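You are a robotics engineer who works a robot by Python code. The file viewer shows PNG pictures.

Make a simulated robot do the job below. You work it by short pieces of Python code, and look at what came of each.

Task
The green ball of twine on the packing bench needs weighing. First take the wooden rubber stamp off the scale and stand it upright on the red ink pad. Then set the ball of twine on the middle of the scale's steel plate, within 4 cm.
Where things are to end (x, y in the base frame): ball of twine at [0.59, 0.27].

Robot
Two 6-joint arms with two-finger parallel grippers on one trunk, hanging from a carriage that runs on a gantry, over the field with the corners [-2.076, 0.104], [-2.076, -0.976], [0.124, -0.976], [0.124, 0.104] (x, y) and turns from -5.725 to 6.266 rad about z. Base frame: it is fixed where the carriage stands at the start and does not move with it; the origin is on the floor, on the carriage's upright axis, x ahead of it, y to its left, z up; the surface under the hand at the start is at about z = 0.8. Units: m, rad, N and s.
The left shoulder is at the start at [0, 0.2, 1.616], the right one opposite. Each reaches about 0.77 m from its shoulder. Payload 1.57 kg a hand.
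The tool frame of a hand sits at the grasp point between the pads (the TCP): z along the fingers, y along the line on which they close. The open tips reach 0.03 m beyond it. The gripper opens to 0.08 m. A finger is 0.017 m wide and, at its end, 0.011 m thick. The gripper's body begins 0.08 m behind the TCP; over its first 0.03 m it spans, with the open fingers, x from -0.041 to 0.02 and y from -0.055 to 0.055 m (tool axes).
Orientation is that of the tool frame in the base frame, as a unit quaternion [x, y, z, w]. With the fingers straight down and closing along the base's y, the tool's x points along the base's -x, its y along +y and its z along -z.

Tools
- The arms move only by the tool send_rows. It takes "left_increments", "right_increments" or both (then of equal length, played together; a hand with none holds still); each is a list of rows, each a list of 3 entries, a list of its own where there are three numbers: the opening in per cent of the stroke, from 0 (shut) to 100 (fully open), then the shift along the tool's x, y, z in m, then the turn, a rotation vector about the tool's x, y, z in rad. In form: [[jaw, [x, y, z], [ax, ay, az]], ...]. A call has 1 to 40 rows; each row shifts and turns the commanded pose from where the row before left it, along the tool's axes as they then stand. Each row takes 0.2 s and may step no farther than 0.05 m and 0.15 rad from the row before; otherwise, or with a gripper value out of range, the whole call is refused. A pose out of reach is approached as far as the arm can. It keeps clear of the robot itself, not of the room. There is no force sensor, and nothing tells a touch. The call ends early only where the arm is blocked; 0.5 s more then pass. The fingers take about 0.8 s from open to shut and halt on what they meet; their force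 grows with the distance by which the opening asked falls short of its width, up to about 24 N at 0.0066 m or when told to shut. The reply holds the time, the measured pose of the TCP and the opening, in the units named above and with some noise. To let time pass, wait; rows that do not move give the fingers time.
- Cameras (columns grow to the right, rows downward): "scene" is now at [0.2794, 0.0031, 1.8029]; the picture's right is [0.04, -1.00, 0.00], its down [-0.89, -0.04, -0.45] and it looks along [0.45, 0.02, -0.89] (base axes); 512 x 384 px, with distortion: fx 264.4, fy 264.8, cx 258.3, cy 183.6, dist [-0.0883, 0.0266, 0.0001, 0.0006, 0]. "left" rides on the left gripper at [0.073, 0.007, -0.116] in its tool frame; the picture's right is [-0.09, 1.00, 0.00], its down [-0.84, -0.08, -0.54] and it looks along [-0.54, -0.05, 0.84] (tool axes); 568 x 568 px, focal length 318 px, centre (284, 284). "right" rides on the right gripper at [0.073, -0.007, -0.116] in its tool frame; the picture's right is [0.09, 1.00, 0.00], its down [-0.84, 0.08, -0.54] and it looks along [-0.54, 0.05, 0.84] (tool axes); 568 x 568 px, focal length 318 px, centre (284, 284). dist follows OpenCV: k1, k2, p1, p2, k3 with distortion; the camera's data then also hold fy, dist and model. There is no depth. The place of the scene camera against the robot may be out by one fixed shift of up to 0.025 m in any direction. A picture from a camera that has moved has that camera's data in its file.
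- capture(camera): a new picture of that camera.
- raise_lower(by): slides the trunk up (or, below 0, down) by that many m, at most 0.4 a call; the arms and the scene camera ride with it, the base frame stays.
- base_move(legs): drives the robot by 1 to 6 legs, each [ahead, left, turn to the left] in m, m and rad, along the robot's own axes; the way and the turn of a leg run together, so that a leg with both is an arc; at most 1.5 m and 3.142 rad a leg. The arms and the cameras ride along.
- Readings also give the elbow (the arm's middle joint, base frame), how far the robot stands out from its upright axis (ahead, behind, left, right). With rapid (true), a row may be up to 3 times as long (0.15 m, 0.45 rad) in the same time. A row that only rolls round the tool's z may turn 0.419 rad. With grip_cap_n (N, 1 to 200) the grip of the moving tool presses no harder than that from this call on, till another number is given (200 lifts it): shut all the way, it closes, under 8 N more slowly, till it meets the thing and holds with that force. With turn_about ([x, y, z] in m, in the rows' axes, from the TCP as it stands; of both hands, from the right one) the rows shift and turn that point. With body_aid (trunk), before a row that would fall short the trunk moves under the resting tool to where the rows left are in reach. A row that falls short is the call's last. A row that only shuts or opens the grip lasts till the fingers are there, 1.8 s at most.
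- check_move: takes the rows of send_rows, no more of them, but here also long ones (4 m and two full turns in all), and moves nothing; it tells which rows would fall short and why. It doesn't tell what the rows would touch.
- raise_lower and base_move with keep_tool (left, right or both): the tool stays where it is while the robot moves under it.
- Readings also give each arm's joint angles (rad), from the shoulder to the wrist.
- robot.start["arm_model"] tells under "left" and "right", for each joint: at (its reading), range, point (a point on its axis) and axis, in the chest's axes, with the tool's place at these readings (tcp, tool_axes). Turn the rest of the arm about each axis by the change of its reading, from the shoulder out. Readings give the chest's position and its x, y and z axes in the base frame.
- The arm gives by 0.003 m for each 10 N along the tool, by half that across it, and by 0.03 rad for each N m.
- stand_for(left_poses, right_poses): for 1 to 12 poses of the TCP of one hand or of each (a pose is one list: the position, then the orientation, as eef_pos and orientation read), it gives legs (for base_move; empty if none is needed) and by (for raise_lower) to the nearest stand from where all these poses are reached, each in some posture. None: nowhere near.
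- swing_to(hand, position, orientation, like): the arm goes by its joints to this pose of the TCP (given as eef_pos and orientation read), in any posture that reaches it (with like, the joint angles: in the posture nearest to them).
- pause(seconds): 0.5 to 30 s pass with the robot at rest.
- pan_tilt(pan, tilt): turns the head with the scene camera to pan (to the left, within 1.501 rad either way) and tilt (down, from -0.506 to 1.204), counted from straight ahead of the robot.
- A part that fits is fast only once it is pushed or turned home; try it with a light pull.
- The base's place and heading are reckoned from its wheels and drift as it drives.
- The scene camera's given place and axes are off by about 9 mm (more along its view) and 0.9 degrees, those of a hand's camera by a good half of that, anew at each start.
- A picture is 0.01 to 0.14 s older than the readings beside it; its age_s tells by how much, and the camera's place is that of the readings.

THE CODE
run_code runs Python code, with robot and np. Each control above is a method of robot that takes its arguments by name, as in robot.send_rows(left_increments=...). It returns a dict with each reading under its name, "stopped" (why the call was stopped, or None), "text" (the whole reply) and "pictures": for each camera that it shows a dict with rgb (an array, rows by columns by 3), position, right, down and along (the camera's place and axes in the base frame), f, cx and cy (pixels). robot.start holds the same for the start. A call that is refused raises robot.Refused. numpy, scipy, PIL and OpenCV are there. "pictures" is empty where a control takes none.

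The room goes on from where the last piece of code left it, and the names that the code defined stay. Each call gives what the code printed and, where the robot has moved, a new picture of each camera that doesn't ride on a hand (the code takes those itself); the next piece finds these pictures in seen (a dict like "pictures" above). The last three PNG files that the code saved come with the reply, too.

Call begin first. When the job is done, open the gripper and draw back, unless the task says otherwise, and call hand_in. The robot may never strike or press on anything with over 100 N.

Request:
begin()

```text
The code runs in /workdir/runs/start0.
clock: 0.0
left_eef_pos: [0.2287, 0.1986, 0.9998]
left_orientation: [0.0, 0.969, 0.0, 0.248]
left_opening: 0.0799
left_joint angles: [0.0, -0.377, 0.0, 1.534, 0.0, -0.656, 0.0]
left_elbow: [-0.0802, 0.2018, 1.3245]
right_eef_pos: [0.3707, -0.1439, 1.0]
right_orientation: [0.0, 1.0, 0.0, 0.001]
right_opening: 0.08
right_joint angles: [-0.15, 0.611, 0.0, 0.349, 0.0, -0.96, 0.15]
right_elbow: [0.1979, -0.1727, 1.3874]
trunk travel left (down, up): [-0.615, 0.021]
robot x, y, heading: [0.0027, 0.0021, 0.002]
stands out: [0.413, 0.139, 0.263, 0.271]
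chest position: [0.0003, 0.0003, 1.6162]
chest axes: [[1.0, 0.0, 0.0], [0.0, 1.0, 0.0], [0.0, 0.0, 1.0]]
head pan, tilt: [0.04, 1.108]
at 0 s; pictures: scene
```

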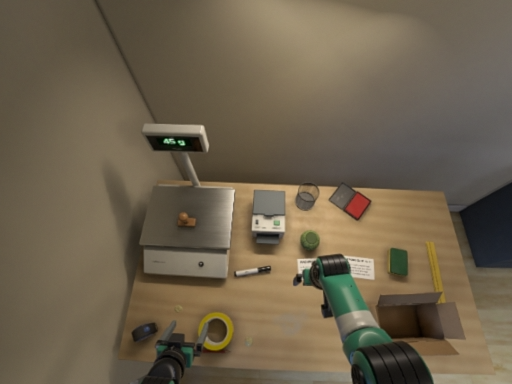

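```python
from PIL import Image
import cv2, json
print(robot.start.keys())
print(robot.start['arm_model'])
p=robot.start['pictures']['scene']
print({k:v for k,v in p.items() if k!='rgb'})
Image.fromarray(p['rgb']).crop((110,100,490,384)).resize((1520,1136),Image.LANCZOS).save('s.png')
for c in ['left','right']:
    r=robot.capture(camera=c)
    q=r['pictures'][c]
    print({k:v for k,v in q.items() if k!='rgb'})
    Image.fromarray(q['rgb']).save(c+'.png')
```

```text
dict_keys(['stopped', 'text', 'clock', 'left_eef_pos', 'left_orientation', 'left_opening', 'left_joint angles', 'left_elbow', 'right_eef_pos', 'right_orientation', 'right_opening', 'right_joint angles', 'right_elbow', 'trunk travel left (down, up)', 'robot x, y, heading', 'stands out', 'chest position', 'chest axes', 'head pan, tilt', 'pictures', 'arm_model'])
{'left': {'at': [0.0, -0.37717, 0.0, 1.53414, 0.0007, -0.65659, -0.00052], 'range': [[-1.8675, 1.8675], [-1.15192, 2.16421], [0.0, 0.0], [0.03491, 2.56563], [-2.86234, 2.86234], [-0.95993, 2.00713], [-3.00197, 3.00197]], 'point': [[0.0, 0.1996, 0.0952], [0.0, 0.1996, 0.0], [-0.0335, 0.1996, -0.0845], [-0.0805, 0.1996, -0.2939], [-0.0251, 0.1996, -0.3547], [0.1213, 0.1996, -0.419], [0.1549, 0.1995, -0.4805]], 'axis': [[0.0, 0.0, 1.0], [-0.0001, -1.0, 0.0], [0.0, 0.0, 0.0], [-0.0001, -1.0, 0.0], [-0.9156, 0.0001, 0.4021], [0.0002, -1.0, 0.0006], [-0.4797, 0.0004, 0.8774]], 'slides': [False, False, False, False, False, False, False], 'tcp': [0.2293, 0.1995, -0.6165], 'tool_axes': [[-0.8774, 0.0002, -0.4797], [0.0003, 1.0, -0.0003], [0.4797, -0.0004, -0.8774]]}, 'right': {'at': [-0.1501, 0.61139, 0.0, 0.34872, 0.0, -0.95993, 0.1501], 'range': [[-1.8675, 1.8675], [-1.15192, 2.16421], [0.0, 0.0], [0.03491, 2.56563], [-2.86234, 2.86234], [-0.95993, 2.00713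], [-3.00197, 3.00197]], 'point': [[0.0, -0.1996, 0.0952], [0.0, -0.1996, 0.0], [0.0516, -0.1918, -0.0744], [0.199, -0.1695, -0.2288], [0.2409, -0.1631, -0.2994], [0.3704, -0.1435, -0.391], [0.3704, -0.1435, -0.461]], 'axis': [[0.0, 0.0, -1.0], [0.1496, -0.9888, 0.0], [0.0, 0.0, 0.0], [0.1496, -0.9888, 0.0], [0.81, 0.1225, -0.5735], [0.1496, -0.9887, 0.0], [0.0, 0.0, -1.0]], 'slides': [False, False, False, False, False, False, False], 'tcp': [0.3704, -0.1435, -0.616], 'tool_axes': [[-1.0, 0.0, 0.0], [0.0, 1.0, 0.0], [0.0, 0.0, -1.0]]}}
{'position': array([0.2794, 0.0031, 1.8029]), 'right': array([ 0.0395, -0.9992,  0.    ]), 'down': array([-0.8939, -0.0353, -0.4469]), 'along': array([ 0.4465,  0.0177, -0.8946]), 'f': 264.4, 'cx': 258.3, 'cy': 183.6, 'fy': 264.8, 'dist': array([-0.0883,  0.0266,  0.0001,  0.0006,  0.    ]), 'model': 'radial', 'age_s': 0.101}
{'position': array([0.1099, 0.2063, 1.0663]), 'right': array([0.0821, 0.9956, 0.0444]), 'down': array([ 0.4731, -0.0782,  0.8775]), 'along': array([ 0.8772, -0.051 , -0.4774]), 'f': 318.2, 'cx': 284.0, 'cy': 284.0, 'age_s': 0.119}
{'position': array([ 0.2974, -0.1514,  1.1165]), 'right': array([-0.0946,  0.9955, -0.    ]), 'down': array([0.837 , 0.0796, 0.5414]), 'along': array([ 0.5389,  0.0512, -0.8408]), 'f': 318.2, 'cx': 284.0, 'cy': 284.0, 'age_s': 0.097}
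at 0 s; pictures: s.png, left.png, right.png
```

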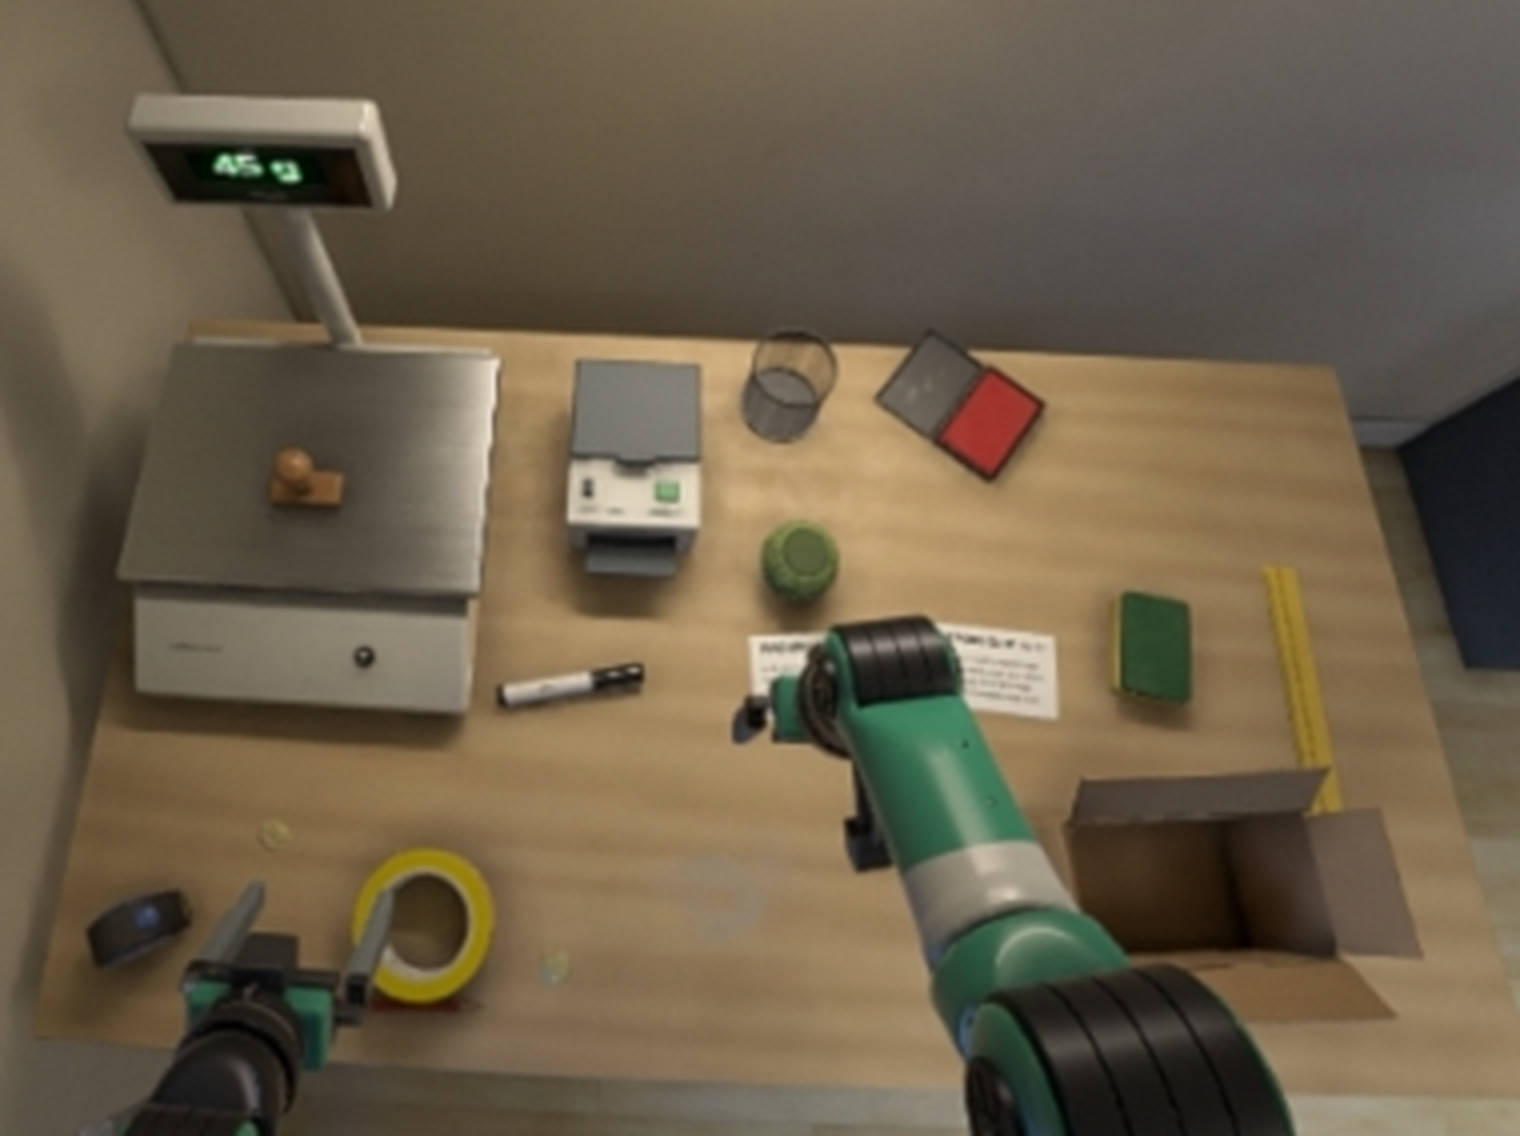

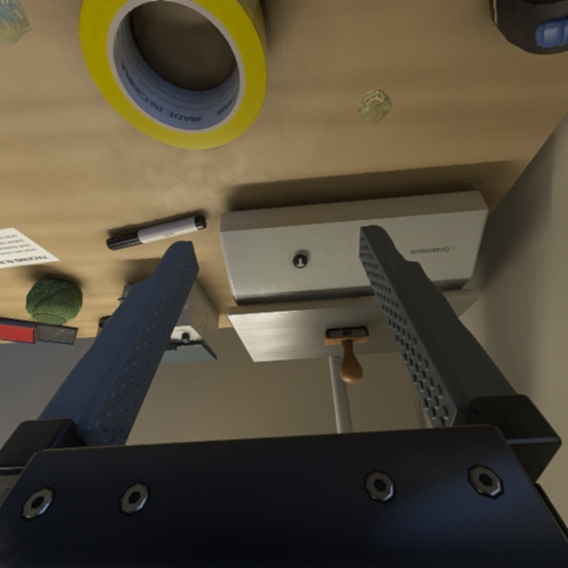

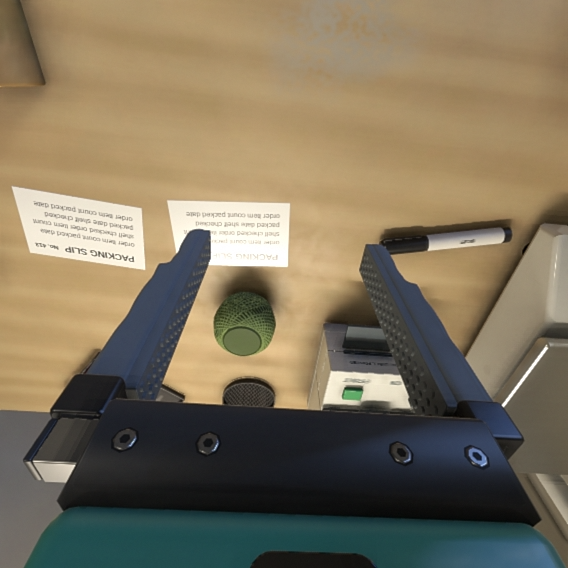

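```python
from scipy.spatial.transform import Rotation as Rot
def ray(p,u,v):
    if 'dist' in p and p.get('dist') is not None:
        K=np.array([[p['f'],0,p['cx']],[0,p.get('fy',p['f']),p['cy']],[0,0,1]])
        x,y=cv2.undistortPoints(np.array([[[u,v]]],float),K,np.array(p['dist'],float))[0,0]
    else:
        x=(u-p['cx'])/p['f']; y=(v-p['cy'])/p['f']
    d=np.array(p['along'])+x*np.array(p['right'])+y*np.array(p['down'])
    return np.array(p['position']),d/np.linalg.norm(d)
def onz(p,u,v,z):
    o,d=ray(p,u,v); return o+d*(z-o[2])/d[2]
def tri(*obs):
    A=np.zeros((3,3));b=np.zeros(3);rs=[]
    for p,u,v in obs:
        o,d=ray(p,u,v);M=np.eye(3)-np.outer(d,d);A+=M;b+=M@o;rs.append((o,M))
    X=np.linalg.solve(A,b)
    return X.round(4),[round(float(np.linalg.norm(M@(X-o))),4) for o,M in rs]
def proj(p,X):
    d=np.array(X)-p['position'];z=d@p['along'];x=d@p['right']/z;y=d@p['down']/z
    if p.get('dist') is not None:
        k1,k2,p1,p2,k3=p['dist'];r2=x*x+y*y;s=1+k1*r2+k2*r2*r2
        x,y=x*s+2*p1*x*y+p2*(r2+2*x*x),y*s+p1*(r2+2*y*y)+2*p2*x*y
    return np.array([p['cx']+p['f']*x,p['cy']+p.get('fy',p['f'])*y])
def cap(c,name=None):
    r=robot.capture(camera=c);q=r['pictures'][c]
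    if name: Image.fromarray(q['rgb']).save(name)
    return q
def crop(p,box,s,name):
    im=Image.fromarray(p['rgb']).crop(box);im.resize((im.width*s,im.height*s),Image.BICUBIC).save(name)
S0=robot.start['pictures']['scene'];L0=cap('left');R0=cap('right')
f=lambda x,y:(110+x/4-0.375,100+y/4-0.375)
print('knob',tri((S0,*f(294,466)),(L0,351,372)))
print('stamp base',tri((S0,*f(307,492)),(L0,346,338)))
print('twine top',tri((S0,*f(805,551)),(R0,241,340)))
print('twine',tri((S0,*f(800,560)),(R0,244,323),(L0,54,298)))
print('plate FR',tri((S0,*f(478,590)),(L0,228,315)))
print('plate BR',tri((S0,*f(497,360)),(L0,254,361)))
print('pen tip',tri((S0,*f(500,695)),(L0,204,222),(R0,510,234)))
print('paper',tri((S0,*f(750,636)),(R0,288,267)))
for n,(x,y) in dict(pad=(990,422),p1=(993,370),p2=(1042,405),p3=(990,476),p4=(938,437),cup=(780,402),box=(1080,780)).items(): print(n,onz(S0,*f(x,y),0.81))
for n,(x,y) in dict(a=(120,578),b=(478,590),c=(497,360),d=(175,346)).items(): print(n,onz(S0,*f(x,y),0.9))
crop(L0,(300,300,400,400),8,'a.png')
```

```text
knob (array([0.5651, 0.2672, 0.9663]), [0.0001, 0.0001])
stamp base (array([0.5578, 0.2663, 0.9192]), [0.0004, 0.0004])
twine top (array([ 0.5391, -0.1768,  0.8593]), [0.0015, 0.0015])
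twine (array([ 0.5352, -0.1785,  0.8317]), [0.0029, 0.004, 0.006])
plate FR (array([0.4826, 0.1107, 0.9025]), [0.0003, 0.0003])
plate BR (array([0.6978, 0.11  , 0.9059]), [0.0015, 0.0015])
pen tip (array([0.4091, 0.0947, 0.8094]), [0.0005, 0.001, 0.0013])
paper (array([ 0.4692, -0.1316,  0.8145]), [0.0011, 0.0011])
pad [ 0.69292464 -0.38407868  0.81      ]
p1 [ 0.75167415 -0.39463921  0.81      ]
p2 [ 0.71371322 -0.44129066  0.81      ]
p3 [ 0.63481889 -0.37695377  0.81      ]
p4 [ 0.67470225 -0.32843772  0.81      ]
cup [ 0.70720498 -0.16915203  0.81      ]
box [ 0.35093607 -0.42634625  0.81      ]
a [0.47774108 0.42626256 0.9       ]
b [0.48325711 0.11132824 0.9       ]
c [0.70101444 0.1121635  0.9       ]
d [0.70323622 0.42461485 0.9       ]
at 0 s; pictures: a.png
```

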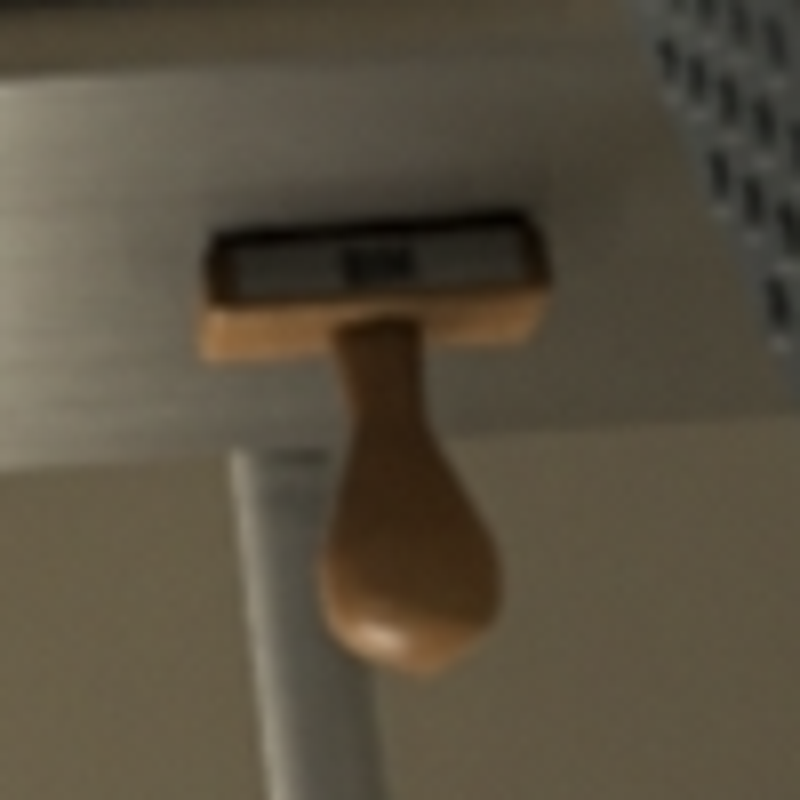

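```python
def ori(tilt=0,yaw=0,roll=0):
    # tilt forward (deg) from straight down, yaw about base z, roll about tool z
    return Rot.from_euler('z',yaw,degrees=True)*Rot.from_euler('y',180-tilt,degrees=True)*Rot.from_euler('z',roll,degrees=True)
print(ori(28.7).as_quat())
for t in [0,15,30,45]:
    for nm,P in [('stamp',[0.565,0.267,0.96]),('pad',[0.69,-0.384,0.87]),('twine',[0.537,-0.178,0.835])]:
        r=robot.stand_for(left_poses=[list(P)+list(ori(t).as_quat()),[P[0],P[1],P[2]+0.1]+list(ori(t).as_quat())])
        print(t,nm,r['text'][:300])
ims=[]
for pan,tilt in [(0.9,0.7),(-0.9,0.8),(0.04,1.108)]:
    r=robot.pan_tilt(pan=pan,tilt=tilt); ims.append(cap('scene'))
Image.fromarray(np.hstack([i['rgb'] for i in ims[:2]])).resize((2048,768)).save('a.png')
SP=ims
```

```text
[0.         0.96879982 0.         0.24784454]
0 stamp legs: None
by: None
0 pad legs: None
by: None
0 twine legs: None
by: None
15 stamp legs: None
by: None
15 pad legs: None
by: None
15 twine legs: None
by: None
30 stamp legs: None
by: None
30 pad legs: [[0.1239, -0.3, 0.0], [0.0, 0.0, -1.047]]
by: -0.3
30 twine legs: [[0.1239, -0.15, 0.0]]
by: -0.4
45 stamp legs: [[0.1239, 0.075, 0.0], [0.0, 0.0, -0.524]]
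by: -0.1
45 pad legs: [[0.1239, -0.375, 0.0], [0.0, 0.0, -0.262]]
by: -0.5
45 twine legs: [[0.1239, -0.15, 0.0]]
by: -0.4
at 5 s; pictures: scene
```

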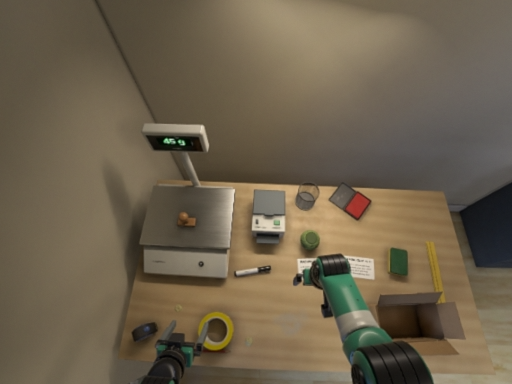

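View /workdir/runs/start0/a.png

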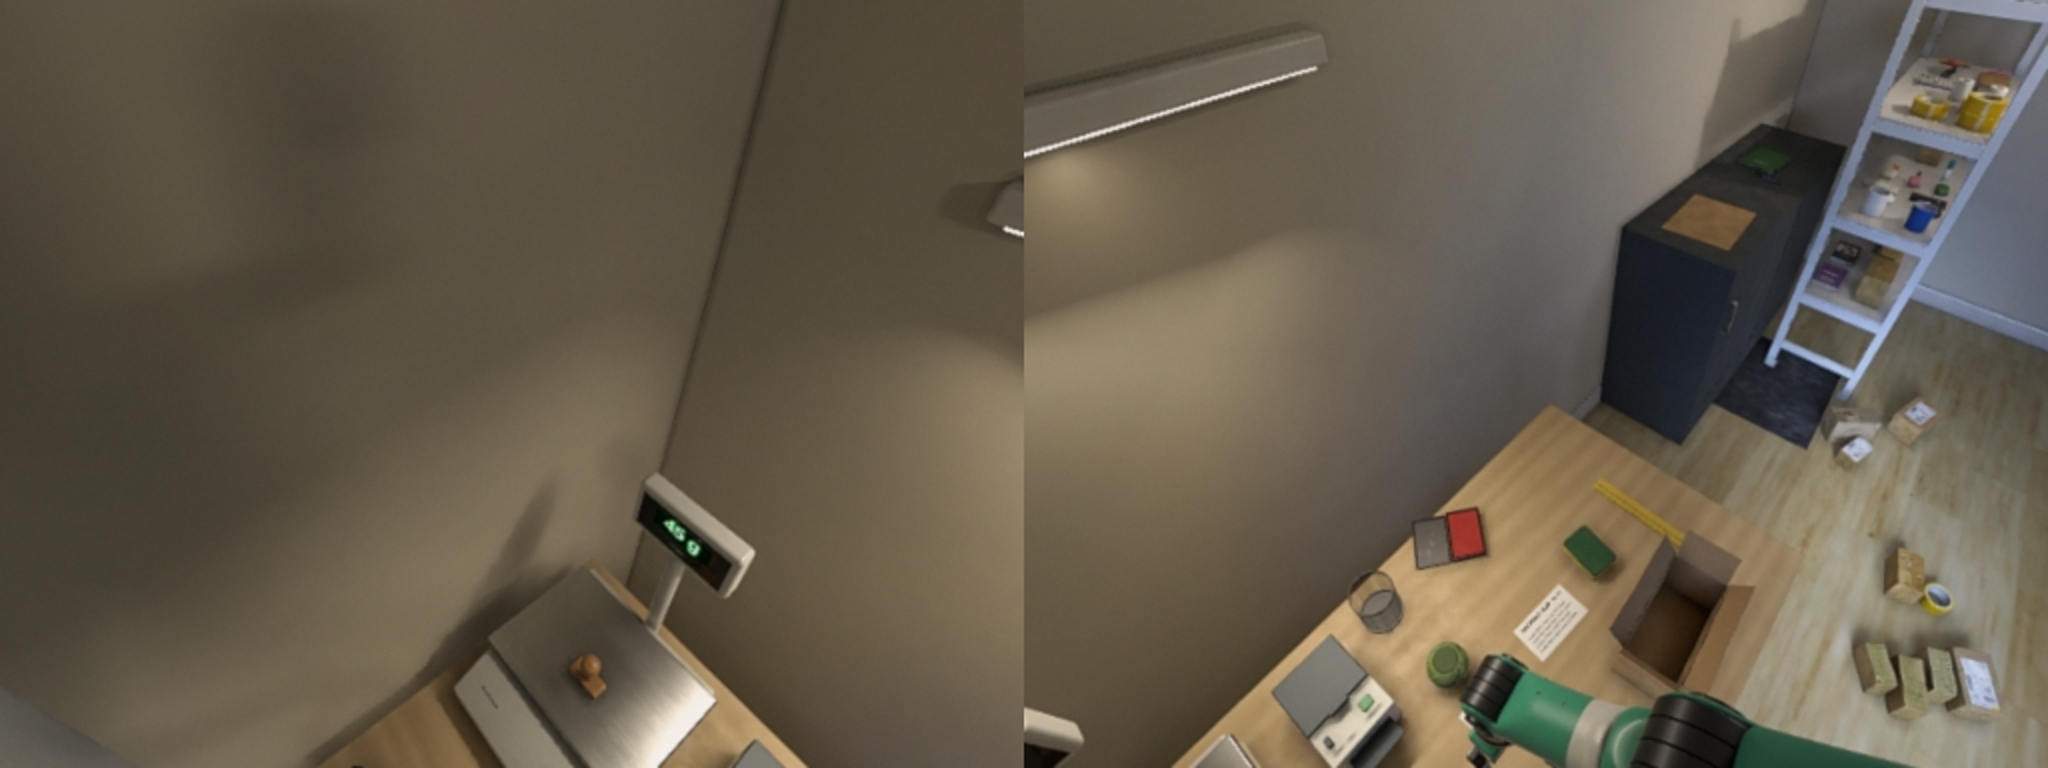

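```python
from scipy.optimize import least_squares
AM=robot.start['arm_model']
IDX=[0,1,3,4,5,6]
def fk(h,q):
    m=AM[h];R=np.eye(3);t=np.zeros(3);pts=[]
    for i in IDX:
        p=np.array(m['point'][i]);a=np.array(m['axis'][i]);a=a/np.linalg.norm(a)
        pts.append(R@p+t)
        Ri=Rot.from_rotvec(a*(q[i]-m['at'][i])).as_matrix()
        t=t+R@(p-Ri@p);R=R@Ri
    return R@np.array(m['tcp'])+t,R@np.array(m['tool_axes']).T,pts
def ik(h,P,O,bx,by,hd,cz,q0=None):
    Rb=Rot.from_euler('z',hd,degrees=True).as_matrix()
    Pc=Rb.T@(np.array(P)-[bx,by,cz]);Oc=Rb.T@O.as_matrix()
    rg=np.array(AM[h]['range'])[IDX]
    def full(x):
        q=np.zeros(7);q[IDX]=x;return q
    def res(x):
        p,R,_=fk(h,full(x));return np.r_[p-Pc,0.2*Rot.from_matrix(R@Oc.T).as_rotvec()]
    x0=np.array([np.clip(np.arctan2(Pc[1]-0.2,Pc[0]),-1.8,1.8),0.1,1.0,0,-0.6,0]) if q0 is None else np.array(q0)[IDX]
    s=least_squares(res,x0,bounds=(rg[:,0],rg[:,1]))
    return full(s.x).round(2),round(float(np.linalg.norm(s.fun)),4)
print(fk('left',AM['left']['at'])[:2])
for tilt in [20,30]:
  for nm,P,yaw,by,czs in [('stamp',[0.565,0.267,0.965],-15,0.08,[1.616,1.55,1.5]),('pad',[0.69,-0.384,0.875],30,-0.62,[1.5,1.45,1.4,1.35]),('twine',[0.537,-0.178,0.838],0,-0.28,[1.55,1.5,1.45]),('plate',[0.59,0.27,0.94],0,0.08,[1.616,1.55,1.5])]:
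    for cz in czs:
        print(tilt,nm,cz,ik('left',P,ori(tilt,yaw),0.12,by,-60,cz))
print('front edge',onz(S0,*f(35,1035),0.8),onz(S0,*f(1300,1090),0.8),'back',onz(S0,*f(192,322),0.8),onz(S0,*f(1335,367),0.8))
for z in [1.1,1.15,1.2,1.25,1.3]: print('display',onz(S0,*f(285,205),z),onz(S0,*f(255,100),z))
print('pole foot',onz(S0,*f(347,345),0.9))
```

```text
(array([ 0.2293,  0.1995, -0.6165]), array([[-8.774e-01,  3.000e-04,  4.797e-01],
       [ 2.000e-04,  1.000e+00, -4.000e-04],
       [-4.797e-01, -3.000e-04, -8.774e-01]]))
20 stamp 1.616 (array([ 1.54, -0.01,  0.  ,  1.11,  0.31, -0.87, -0.93]), 0.0)
20 stamp 1.55 (array([ 1.51, -0.17,  0.  ,  1.5 ,  0.26, -0.96, -0.82]), 0.0264)
20 stamp 1.5 (array([ 1.48, -0.29,  0.  ,  1.73,  0.23, -0.96, -0.75]), 0.0502)
20 pad 1.5 (array([ 1.33,  0.48,  0.  ,  0.49, -0.13, -0.64,  0.33]), 0.0)
20 pad 1.45 (array([ 1.34,  0.31,  0.  ,  1.01, -0.1 , -0.96,  0.28]), 0.0066)
20 pad 1.4 (array([ 1.34,  0.19,  0.  ,  1.26, -0.09, -0.96,  0.26]), 0.0399)
20 pad 1.35 (array([ 1.35,  0.08,  0.  ,  1.5 , -0.08, -0.96,  0.24]), 0.0677)
20 twine 1.55 (array([ 1.06,  0.01,  0.  ,  0.72,  0.01, -0.38, -0.02]), 0.0)
20 twine 1.5 (array([ 1.06, -0.17,  0.  ,  1.22,  0.01, -0.7 , -0.02]), 0.0)
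20 twine 1.45 (array([ 1.06, -0.27,  0.  ,  1.55,  0.01, -0.93, -0.02]), 0.0)
20 plate 1.616 (array([ 1.44,  0.12,  0.  ,  0.8 ,  0.23, -0.61, -0.55]), 0.0)
20 plate 1.55 (array([ 1.43, -0.05,  0.  ,  1.34,  0.16, -0.96, -0.45]), 0.003)
20 plate 1.5 (array([ 1.42, -0.16,  0.  ,  1.58,  0.14, -0.96, -0.41]), 0.03)
30 stamp 1.616 (array([ 1.67, -0.05,  0.  ,  1.07,  0.6 , -0.76, -1.27]), 0.0)
30 stamp 1.55 (array([ 1.64, -0.2 ,  0.  ,  1.51,  0.46, -0.96, -1.05]), 0.0093)
30 stamp 1.5 (array([ 1.59, -0.3 ,  0.  ,  1.74,  0.4 , -0.96, -0.92]), 0.031)
30 pad 1.5 (array([ 1.31,  0.33,  0.  ,  0.67, -0.27, -0.51,  0.46]), 0.0)
30 pad 1.45 (array([ 1.31,  0.19,  0.  ,  1.14, -0.18, -0.83,  0.35]), 0.0)
30 pad 1.4 (array([ 1.31,  0.12,  0.  ,  1.4 , -0.15, -0.96,  0.31]), 0.0127)
30 pad 1.35 (array([ 1.32,  0.04,  0.  ,  1.6 , -0.14, -0.96,  0.28]), 0.0387)
30 twine 1.55 (array([ 1.06, -0.02,  0.  ,  0.61,  0.12, -0.07, -0.14]), 0.0)
30 twine 1.5 (array([ 1.06, -0.24,  0.  ,  1.18,  0.02, -0.42, -0.03]), 0.0)
30 twine 1.45 (array([ 1.06, -0.35,  0.  ,  1.53,  0.01, -0.65, -0.03]), 0.0)
30 plate 1.616 (array([ 1.5 ,  0.06,  0.  ,  0.79,  0.56, -0.43, -0.92]), 0.0)
30 plate 1.55 (array([ 1.5 , -0.13,  0.  ,  1.35,  0.32, -0.78, -0.63]), 0.0)
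30 plate 1.5 (array([ 1.5 , -0.2 ,  0.  ,  1.63,  0.27, -0.96, -0.55]), 0.0033)
front edge [0.11369311 0.46252405 0.8       ] [ 0.11297028 -0.58187589  0.8       ] back [0.77953082 0.45875788 0.8       ] [ 0.77409648 -0.78141286  0.8       ]
display [0.7371848  0.26912368 1.1       ] [0.84219908 0.31408498 1.1       ]
display [0.70462079 0.25020038 1.15      ] [0.802165   0.29196342 1.15      ]
display [0.67205679 0.23127709 1.2       ] [0.76213093 0.26984185 1.2       ]
display [0.63949278 0.21235379 1.25      ] [0.72209685 0.24772028 1.25      ]
display [0.60692878 0.1934305  1.3       ] [0.68206277 0.22559872 1.3       ]
pole foot [0.71100977 0.25700015 0.9       ]
at 5 s; pictures: none, as the robot has not moved
```

```python
from scipy.spatial.transform import Slerp
ST={'last':robot.pause(seconds=0.5),'jaw':{'left':100,'right':100}}
def upd(r):
    ST['last']=r
    if r.get('stopped'): print('STOPPED',r['stopped'])
    return r
def pose(h):
    r=ST['last'];return np.array(r[h+'_eef_pos'],float),Rot.from_quat(r[h+'_orientation'])
def rows_to(h,P,O=None,jaw=None,step=0.02,astep=0.08):
    p0,o0=pose(h);O=o0 if O is None else O;P=np.array(P,float)
    jaw=ST['jaw'][h] if jaw is None else jaw
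    ang=(o0.inv()*O).magnitude();d=np.linalg.norm(P-p0)
    n=int(min(40,max(2,np.ceil(1.5*max(d/step,ang/astep)))))
    sl=Slerp([0,1],Rot.concatenate([o0,O]));rows=[];pp,oo=p0,o0
    for i in range(1,n+1):
        t=i/n;s=t*t*(3-2*t);p=p0+(P-p0)*s;o=sl(s)
        rows.append([jaw,oo.inv().apply(p-pp).tolist(),(oo.inv()*o).as_rotvec().tolist()]);pp,oo=p,o
    return rows
def show(h='left'):
    r=ST['last'];p,o=pose(h)
    print(h,'pos',p,'z-axis',o.apply([0,0,1]).round(3),'y-axis',o.apply([0,1,0]).round(3),'open',r[h+'_opening'],'q',r[h+'_joint angles'],'base',r['robot x, y, heading'],'chest z',r['chest position'][2])
def move(h,P,O=None,jaw=None,step=0.02,astep=0.08,check=True,**kw):
    rows=rows_to(h,P,O,jaw,step,astep)
    if jaw is not None: ST['jaw'][h]=jaw
    r=upd(robot.send_rows(**{h+'_increments':rows},**kw));show(h);return r
def chk(h,P,O=None):
    r=robot.check_move(**{h+'_increments':rows_to(h,P,O)});print(r['text'][:600]);return r
qr=[0,-0.15,0,1.75,0,-0.7,0]
p,R,pts=fk('right',qr);print(p+[0,0,1.616],R[:,2],pts)
chk('right',[0.33,-0.2,1.18],ori(52))
chk('left',[0.27,0.2,1.09],ori(35))
```

```text
[ 0.39997208 -0.19951701  1.14502978] [ 7.83215006e-01  4.74853518e-05 -6.21750957e-01] [array([ 0.    , -0.1996,  0.0952]), array([ 0.    , -0.1996,  0.    ]), array([-0.01216541, -0.1996082 , -0.30448063]), array([ 0.06399071, -0.19954388, -0.33580429]), array([ 0.2237487 , -0.1995277 , -0.33107625]), array([ 0.27857375, -0.19952437, -0.37459882])]
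right hand would fall short: row 2, 3, 4, 5, 6, 7, 8, 9, 10, 11, 12, 13, 14, 15, 16 (row 2: joint 5 at its end (1 is at the shoulder); short by 0.008 m and 0.035 rad; another posture of the arm reaches the last pose; with body_aid the robot looks for a place from which the rows are in reach)
every row is in reach
at 6 s; pictures: scene
```

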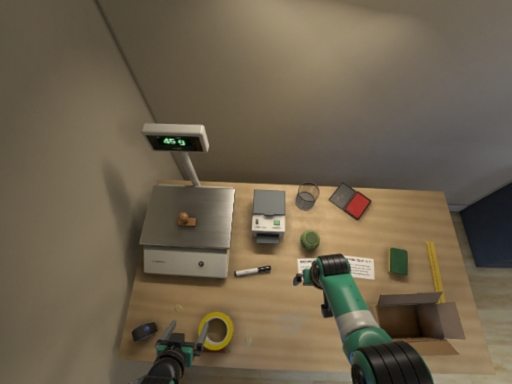

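```python
def world_fk(h,q):
    r=ST['last'];A=np.array(r['chest axes']).T;p,R,pts=fk(h,q)
    return A@p+np.array(r['chest position']),Rot.from_matrix(A@R)
def swingq(h,q):
    P,O=world_fk(h,q);print('to',P.round(3))
    r=upd(robot.swing_to(hand=h,position=P.tolist(),orientation=O.as_quat().tolist(),like=list(q)));show(h);return r
swingq('right',[0,-0.3,0,2.05,0,-0.75,0])
move('left',[0.27,0.2,1.09],ori(35))
print(ST['last']['text'])
```

```text
to [ 0.369 -0.199  1.204]
right pos [ 0.3692 -0.1991  1.2058] z-axis [ 0.841  0.001 -0.541] y-axis [-0.002  1.    -0.001] open 0.08 q [0.0, -0.3, 0.0, 2.051, 0.003, -0.752, -0.005] base [0.0027, 0.0021, 0.002] chest z 1.6162
left pos [0.2716 0.1996 1.0899] z-axis [ 0.574 -0.001 -0.819] y-axis [0.002 1.    0.001] open 0.0799 q [0.003, -0.412, 0.0, 1.906, 0.0, -0.883, -0.003] base [0.0027, 0.0021, 0.002] chest z 1.6162
clock: 11.0
left_eef_pos: [0.2716, 0.1996, 1.0899]
left_orientation: [0.001, 0.954, 0.0, 0.301]
left_opening: 0.0799
left_joint angles: [0.003, -0.412, 0.0, 1.906, 0.0, -0.883, -0.003]
left_elbow: [-0.0903, 0.1963, 1.3252]
right_eef_pos: [0.3693, -0.199, 1.2056]
right_orientation: [-0.001, 0.877, 0.001, 0.48]
right_opening: 0.08
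right_joint angles: [0.0, -0.3, 0.0, 2.049, 0.003, -0.75, -0.005]
right_elbow: [-0.0573, -0.199, 1.3179]
left joints allow a turn about the tool's z of: [2.967, -2.967]
trunk travel left (down, up): [-0.615, 0.021]
robot x, y, heading: [0.0027, 0.0021, 0.002]
stands out: [0.399, 0.142, 0.263, 0.263]
chest position: [0.0003, 0.0003, 1.6162]
chest axes: [[1.0, 0.0, 0.0], [0.0, 1.0, 0.0], [0.0, 0.0, 1.0]]
head pan, tilt: [0.04, 1.108]
at 11 s; pictures: scene
```

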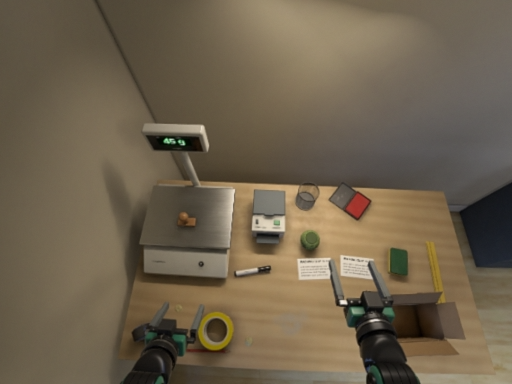

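```python
r=upd(robot.base_move(legs=[[0.115,0.07,0],[0,0,-1.047]]));show()
r=upd(robot.pan_tilt(pan=1.047,tilt=1.108))
print(r['text'])
chk('left',[0.49,0.25,1.06],ori(30,0))
```

```text
left pos [ 0.4247 -0.0633  1.0904] z-axis [ 0.292 -0.495 -0.818] y-axis [0.863 0.505 0.002] open 0.0799 q [0.007, -0.412, 0.0, 1.908, 0.003, -0.885, -0.009] base [0.114, 0.0692, -1.045] chest z 1.6167
clock: 16.7
left_eef_pos: [0.4246, -0.0634, 1.0904]
left_orientation: [0.476, 0.826, -0.15, 0.262]
left_opening: 0.0799
left_joint angles: [0.007, -0.412, 0.0, 1.908, 0.003, -0.885, -0.009]
left_elbow: [0.239, 0.2473, 1.3266]
right_eef_pos: [0.1285, -0.3491, 1.2042]
right_orientation: [0.436, 0.762, -0.238, 0.416]
right_opening: 0.08
right_joint angles: [0.0, -0.3, 0.0, 2.049, 0.003, -0.75, -0.003]
right_elbow: [-0.0855, 0.0166, 1.315]
trunk travel left (down, up): [-0.615, 0.021]
robot x, y, heading: [0.114, 0.0692, -1.045]
stands out: [0.399, 0.142, 0.263, 0.263]
chest position: [0.1145, 0.0699, 1.6167]
chest axes: [[0.5034, -0.8641, 0.0], [0.8641, 0.5034, 0.0], [0.0, 0.0, 1.0]]
head pan, tilt: [1.047, 1.108]
left hand would fall short: row 19, 24 (row 19: joint 5 at its end (1 is at the shoulder); short by 0.009 m and 0.017 rad; another posture of the arm reaches the last pose; with body_aid the robot looks for a place from which the rows are in reach)
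at 17 s; pictures: scene
```

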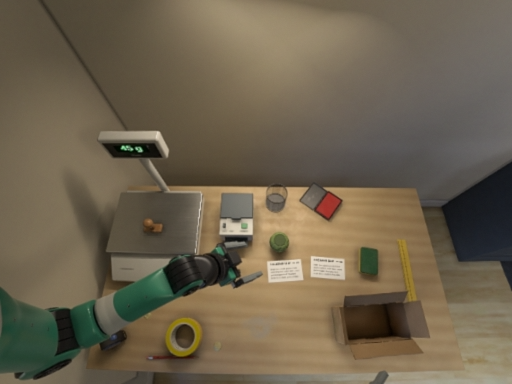

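```python
S1=seen['scene']
def ikn(P,O,h='left',dz=0):
    r=ST['last'];c=r['chest position'];A=r['chest axes']
    return ik(h,P,O,c[0],c[1],np.degrees(np.arctan2(A[0][1],A[0][0])),c[2]+dz)
for tilt in [25,30]:
  for yaw in [-15,0]:
    for P in [[0.51,0.27,1.04],[0.565,0.267,0.965],[0.565,0.267,1.03],[0.565,0.2,1.05]]:
        print(tilt,yaw,P,ikn(P,ori(tilt,yaw)))
```

```text
25 -15 [0.51, 0.27, 1.04] (array([ 1.72, -0.33,  0.  ,  1.64,  0.38, -0.96, -1.08]), 0.0274)
25 -15 [0.565, 0.267, 0.965] (array([ 1.62,  0.  ,  0.  ,  1.05,  0.45, -0.81, -1.11]), 0.0)
25 -15 [0.565, 0.267, 1.03] (array([ 1.59, -0.15,  0.  ,  1.47,  0.36, -0.96, -0.95]), 0.0176)
25 -15 [0.565, 0.2, 1.05] (array([ 1.3 , -0.26,  0.  ,  1.66,  0.25, -0.96, -0.61]), 0.015)
25 0 [0.51, 0.27, 1.04] (array([ 1.67, -0.35,  0.  ,  1.69,  0.29, -0.96, -0.75]), 0.0112)
25 0 [0.565, 0.267, 0.965] (array([ 1.53, -0.05,  0.  ,  1.11,  0.31, -0.7 , -0.69]), 0.0)
25 0 [0.565, 0.267, 1.03] (array([ 1.52, -0.18,  0.  ,  1.53,  0.24, -0.96, -0.58]), 0.0044)
25 0 [0.565, 0.2, 1.05] (array([ 1.2 , -0.27,  0.  ,  1.69,  0.08, -0.96, -0.19]), 0.007)
30 -15 [0.51, 0.27, 1.04] (array([ 1.8 , -0.33,  0.  ,  1.62,  0.5 , -0.96, -1.21]), 0.0228)
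30 -15 [0.565, 0.267, 0.965] (array([ 1.68, -0.01,  0.  ,  1.02,  0.6 , -0.76, -1.29]), 0.0)
30 -15 [0.565, 0.267, 1.03] (array([ 1.66, -0.16,  0.  ,  1.46,  0.47, -0.96, -1.07]), 0.01)
30 -15 [0.565, 0.2, 1.05] (array([ 1.37, -0.27,  0.  ,  1.67,  0.34, -0.96, -0.72]), 0.0035)
30 0 [0.51, 0.27, 1.04] (array([ 1.77, -0.36,  0.  ,  1.69,  0.41, -0.96, -0.9 ]), 0.002)
30 0 [0.565, 0.267, 0.965] (array([ 1.57, -0.08,  0.  ,  1.1 ,  0.46, -0.6 , -0.86]), 0.0)
30 0 [0.565, 0.267, 1.03] (array([ 1.57, -0.2 ,  0.  ,  1.53,  0.33, -0.89, -0.68]), 0.0)
30 0 [0.565, 0.2, 1.05] (array([ 1.22, -0.3 ,  0.  ,  1.7 ,  0.11, -0.89, -0.23]), 0.0)
at 17 s; pictures: none, as the robot has not moved
```

```python
upd(robot.raise_lower(by=0.02))
r=chk('left',[0.50,0.27,1.03],ori(36,0))
if 'every row' in r['text']:
    move('left',[0.50,0.27,1.03],ori(36,0))
    L1=cap('left','l1.png')
```

```text
left hand would fall short: row 23, 25 (row 23: joint 1 at its end (1 is at the shoulder); short by 0.012 m and 0.035 rad; another posture of the arm reaches the last pose; with body_aid the robot looks for a place from which the rows are in reach)
at 17 s; pictures: scene
```

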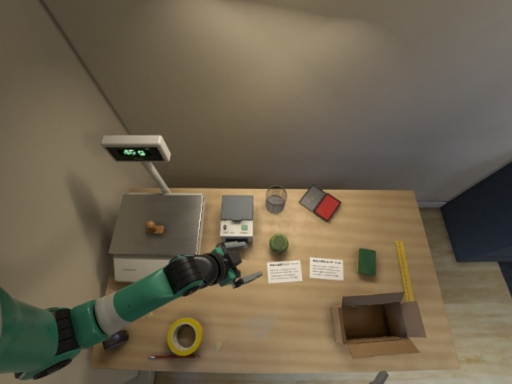

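```python
r=upd(robot.base_move(legs=[[0,0,0.44]]));show()
upd(robot.pan_tilt(pan=0.75,tilt=1.15))
for P in [[0.49,0.27,1.04],[0.565,0.267,0.965],[0.565,0.267,1.03],[0.565,0.2,1.05]]:
    print(P,ikn(P,ori(33,-8)))
r=chk('left',[0.49,0.27,1.04],ori(35,0))
if 'every row' in r['text']:
    move('left',[0.49,0.27,1.04],ori(35,0))
    L1=cap('left','l1.png')
```

```text
left pos [0.4518 0.0798 1.1096] z-axis [ 0.475 -0.327 -0.817] y-axis [0.572 0.82  0.004] open 0.0799 q [0.007, -0.412, 0.0, 1.908, 0.003, -0.883, -0.009] base [0.1155, 0.0715, -0.604] chest z 1.6353
[0.49, 0.27, 1.04] (array([ 0.97, -0.31,  0.  ,  1.55,  0.39, -0.76, -0.72]), 0.0)
[0.565, 0.267, 0.965] (array([ 0.84,  0.13,  0.  ,  0.68,  0.65, -0.33, -0.93]), 0.0)
[0.565, 0.267, 1.03] (array([ 0.84, -0.07,  0.  ,  1.29,  0.31, -0.7 , -0.55]), 0.0)
[0.565, 0.2, 1.05] (array([ 0.53, -0.12,  0.  ,  1.43,  0.05, -0.74, -0.09]), 0.0)
every row is in reach
left pos [0.4908 0.2708 1.0397] z-axis [ 0.574  0.002 -0.819] y-axis [-0.001  1.     0.002] open 0.0799 q [0.88, -0.344, 0.0, 1.552, 0.264, -0.632, -0.442] base [0.1155, 0.0715, -0.604] chest z 1.6353
at 24 s; pictures: scene, l1.png
```

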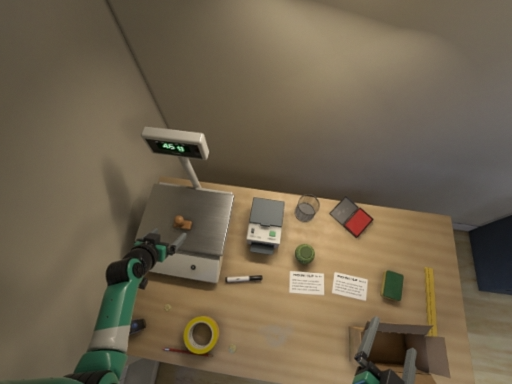

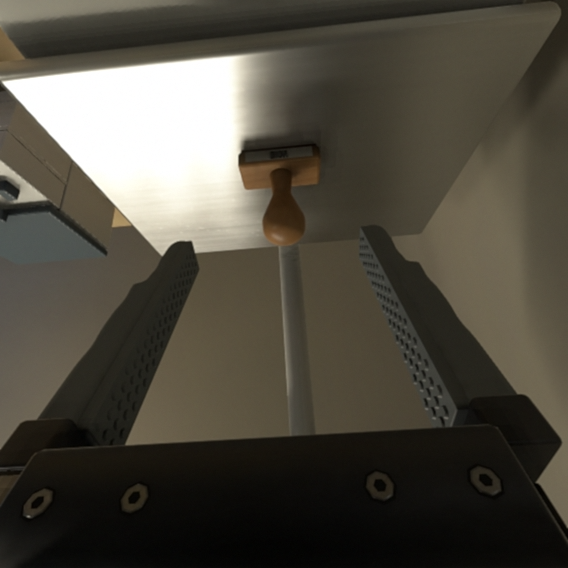

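```python
r=chk('left',[0.52,0.20,1.03],ori(30,22))
if 'every row' in r['text']:
    move('left',[0.52,0.20,1.03],ori(30,22))
    L2=cap('left','l2.png')
def crop2(p,c,w,s):
    u,v=int(c[0]),int(c[1]);box=(u-w,v-w,u+w,v+w)
    print('box',box,'scale',s)
    return np.array(Image.fromarray(p['rgb']).crop(box).resize((2*w*s,2*w*s),Image.BICUBIC))
a=crop2(L1,proj(L1,[0.565,0.267,0.94]),70,5);b=crop2(L2,proj(L2,[0.565,0.267,0.94]),70,5)
Image.fromarray(np.hstack([a,b])).save('c1.png')
```

```text
every row is in reach
left pos [0.5186 0.1998 1.0302] z-axis [ 0.466  0.189 -0.864] y-axis [-0.376  0.927  0.   ] open 0.0799 q [0.216, -0.148, 0.0, 1.393, -0.464, -0.904, 1.004] base [0.1155, 0.0715, -0.604] chest z 1.6353
box (209, 127, 349, 267) scale 5
box (274, 141, 414, 281) scale 5
at 26 s; pictures: scene, l2.png, c1.png
```

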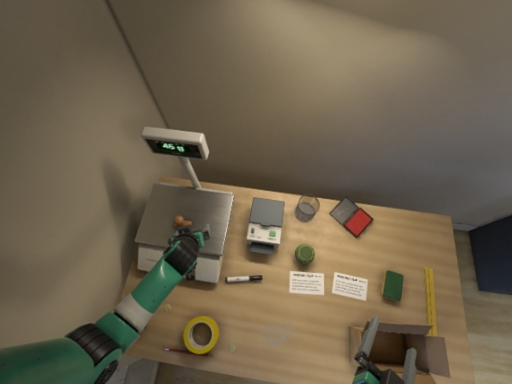

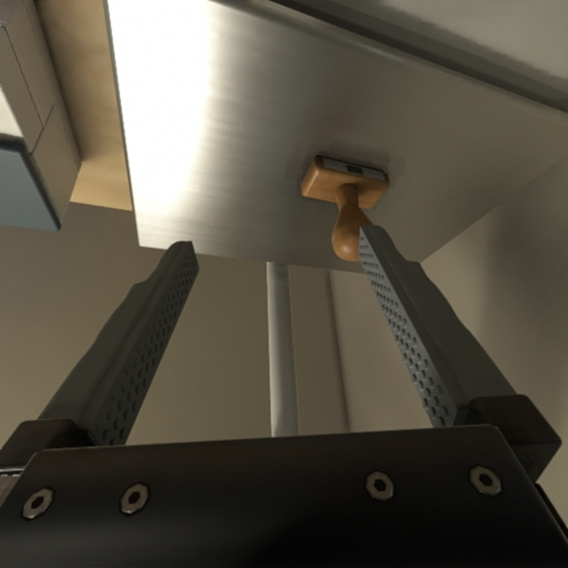

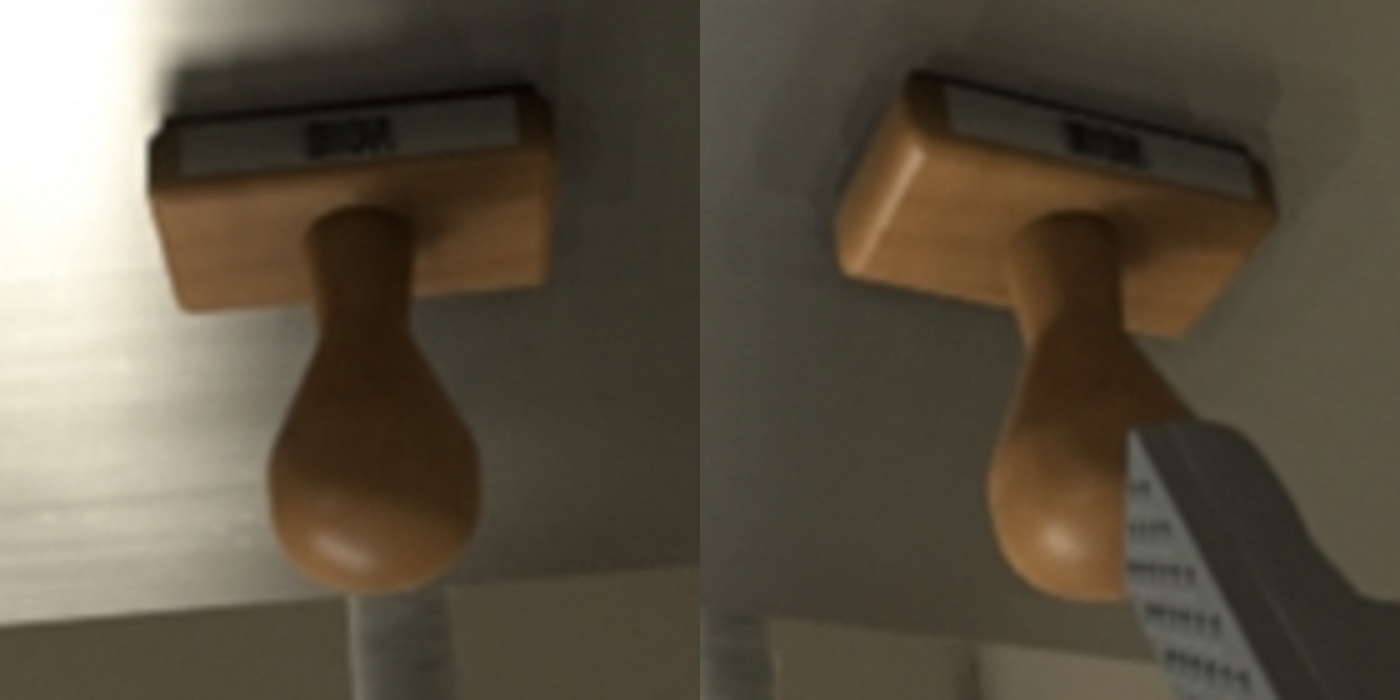

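```python
g1=lambda x,y:(L1,209+x/5-0.4,127+y/5-0.4)
g2=lambda x,y:(L2,274+(x-700)/5-0.4,141+y/5-0.4)
print('knob',tri(g1(375,487),g2(1102,490)),tri(g1(375,487),g2(1102,490),(L0,351.5,372.5)))
print('label',tri(g1(349,137),g2(1102,143)))
print('label c1 top',tri(g1(181,175),g2(952,130)),'c2 top',tri(g1(520,141),g2(1254,197)))
print('label c1 bot',tri(g1(178,128),g2(945,86)),'c2 bot',tri(g1(516,96),g2(1245,153)))
print('bottom',tri(g1(168,118),g2(918,72)),tri(g1(531,85),g2(1254,146)))
print('far top',tri(g1(184,311),g2(850,275)),tri(g1(545,285),g2(1180,339)))
print('plate BR',tri((L1,163,256),(L2,139,245)))
for uv in [(0,79),(560,10),(421,234),(163,256)]: print(onz(L1,*uv,0.903))
o,d=ray(*g1(375,487));print('knob dia',212/5/318.2*np.dot(np.array([0.565,0.267,0.965])-o,L1['along']))
```

```text
knob (array([0.562 , 0.2694, 0.9658]), [0.0001, 0.0001]) (array([0.5602, 0.2683, 0.9674]), [0.0013, 0.0001, 0.0013])
label (array([0.5467, 0.2695, 0.9146]), [0.0002, 0.0002])
label c1 top (array([0.5456, 0.2444, 0.9199]), [0.0004, 0.0004]) c2 top (array([0.5468, 0.2946, 0.9185]), [0.0003, 0.0003])
label c1 bot (array([0.5453, 0.2442, 0.9114]), [0.0006, 0.0006]) c2 bot (array([0.5466, 0.2947, 0.9099]), [0.0001, 0.0001])
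bottom (array([0.5486, 0.242 , 0.9057]), [0.0004, 0.0004]) (array([0.547 , 0.2971, 0.9074]), [0.0, 0.0])
far top (array([0.5737, 0.2396, 0.922 ]), [0.0008, 0.0008]) (array([0.5754, 0.2985, 0.9215]), [0.0001, 0.0001])
plate BR (array([0.7057, 0.1105, 0.9027]), [0.0005, 0.0005])
[0.4791012  0.11197325 0.903     ]
[0.47722817 0.42682709 0.903     ]
[0.70579508 0.42642284 0.903     ]
[0.70627115 0.11046306 0.903     ]
knob dia 0.03127561913262099
at 26 s; pictures: none, as the robot has not moved
```

```python
Og=ori(30,-8);K=np.array([0.5615,0.2694,0.966]);zt=Og.apply([0,0,1])
for P in [K-0.075*zt,K]:
    r=chk('left',P,Og)
    if 'every row' not in r['text']: break
    move('left',P,Og,step=0.015)
L3=cap('left','l3.png');print(proj(L3,K),proj(L3,pose('left')[0]))
```

```text
every row is in reach
left pos [0.5243 0.2729 1.0302] z-axis [ 0.494 -0.076 -0.866] y-axis [ 0.144  0.99  -0.005] open 0.0799 q [0.904, -0.169, 0.0, 1.419, 0.309, -0.792, -0.606] base [0.1155, 0.0715, -0.604] chest z 1.6353
every row is in reach
left pos [0.5615 0.2716 0.9664] z-axis [ 0.494 -0.074 -0.866] y-axis [ 0.141  0.99  -0.003] open 0.0799 q [0.848, 0.129, 0.0, 0.731, 0.49, -0.415, -0.789] base [0.1155, 0.0715, -0.604] chest z 1.6353
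[277.44150542 281.38544434] [282.48055207 281.49705171]
at 31 s; pictures: scene, l3.png
```

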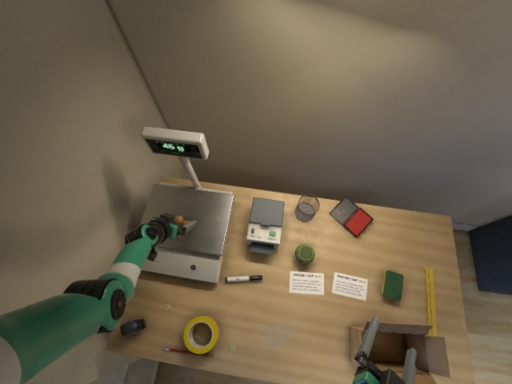

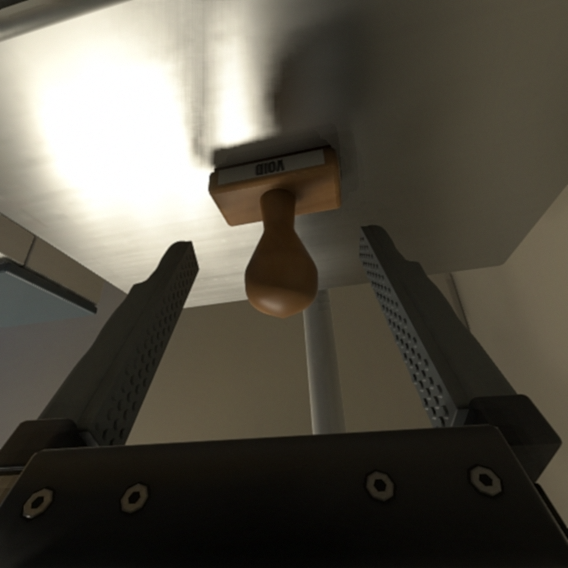

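```python
p,o=pose('left')
for x in [-0.006,0.006]:
    for y in [-0.04,0.04]: print(x,y,proj(L3,p+o.apply([x,y,0.03])).round(1))
def grip(h,jaw,n=2,**kw):
    ST['jaw'][h]=jaw
    r=upd(robot.send_rows(**{h+'_increments':[[jaw,[0,0,0],[0,0,0]]]*n},**kw));show(h);return r
grip('left',55,3)
L4=cap('left')
grip('left',0,6,grip_cap_n=18)
L5=cap('left')
Image.fromarray(np.hstack([L4['rgb'],L5['rgb']])).save('l5.png')
```

```text
-0.006 -0.04 [207.5 266.3]
-0.006 0.04 [361.9 253.8]
0.006 -0.04 [202.2 245.6]
0.006 0.04 [362.9 232. ]
left pos [0.5617 0.2711 0.9663] z-axis [ 0.492 -0.064 -0.868] y-axis [0.134 0.991 0.002] open 0.044 q [0.838, 0.126, 0.0, 0.737, 0.459, -0.408, -0.747] base [0.1155, 0.0715, -0.604] chest z 1.6353
left pos [0.5615 0.271  0.9662] z-axis [ 0.492 -0.064 -0.868] y-axis [0.134 0.991 0.002] open 0.0303 q [0.838, 0.126, 0.0, 0.737, 0.457, -0.408, -0.747] base [0.1155, 0.0715, -0.604] chest z 1.6353
at 34 s; pictures: scene, l5.png
```

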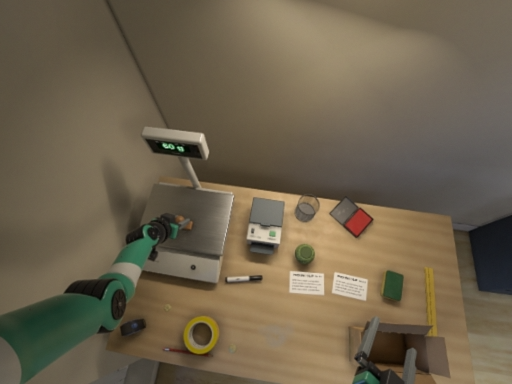

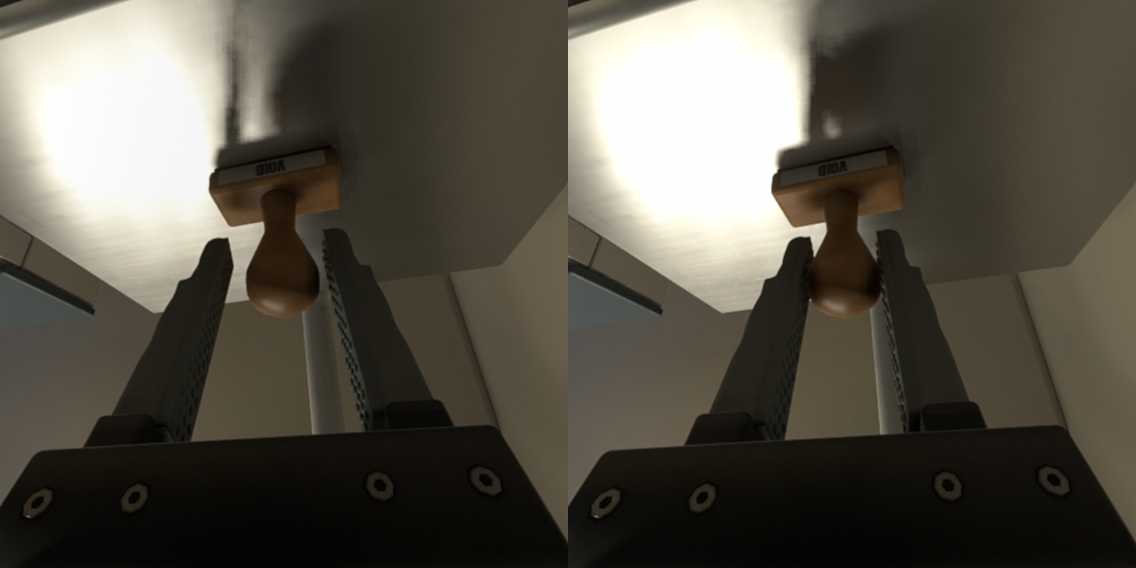

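```python
Pg,Og=pose('left')
r=chk('left',Pg+[0,0,0.075],Og)
if 'every row' in r['text']:
    move('left',Pg+[0,0,0.075],Og,step=0.012)
L6=cap('left','l6.png')
```

```text
every row is in reach
left pos [0.5613 0.2709 1.0404] z-axis [ 0.492 -0.064 -0.868] y-axis [0.134 0.991 0.002] open 0.0303 q [0.836, -0.075, 0.0, 1.377, 0.241, -0.824, -0.485] base [0.1155, 0.0715, -0.604] chest z 1.6353
at 37 s; pictures: scene, l6.png
```

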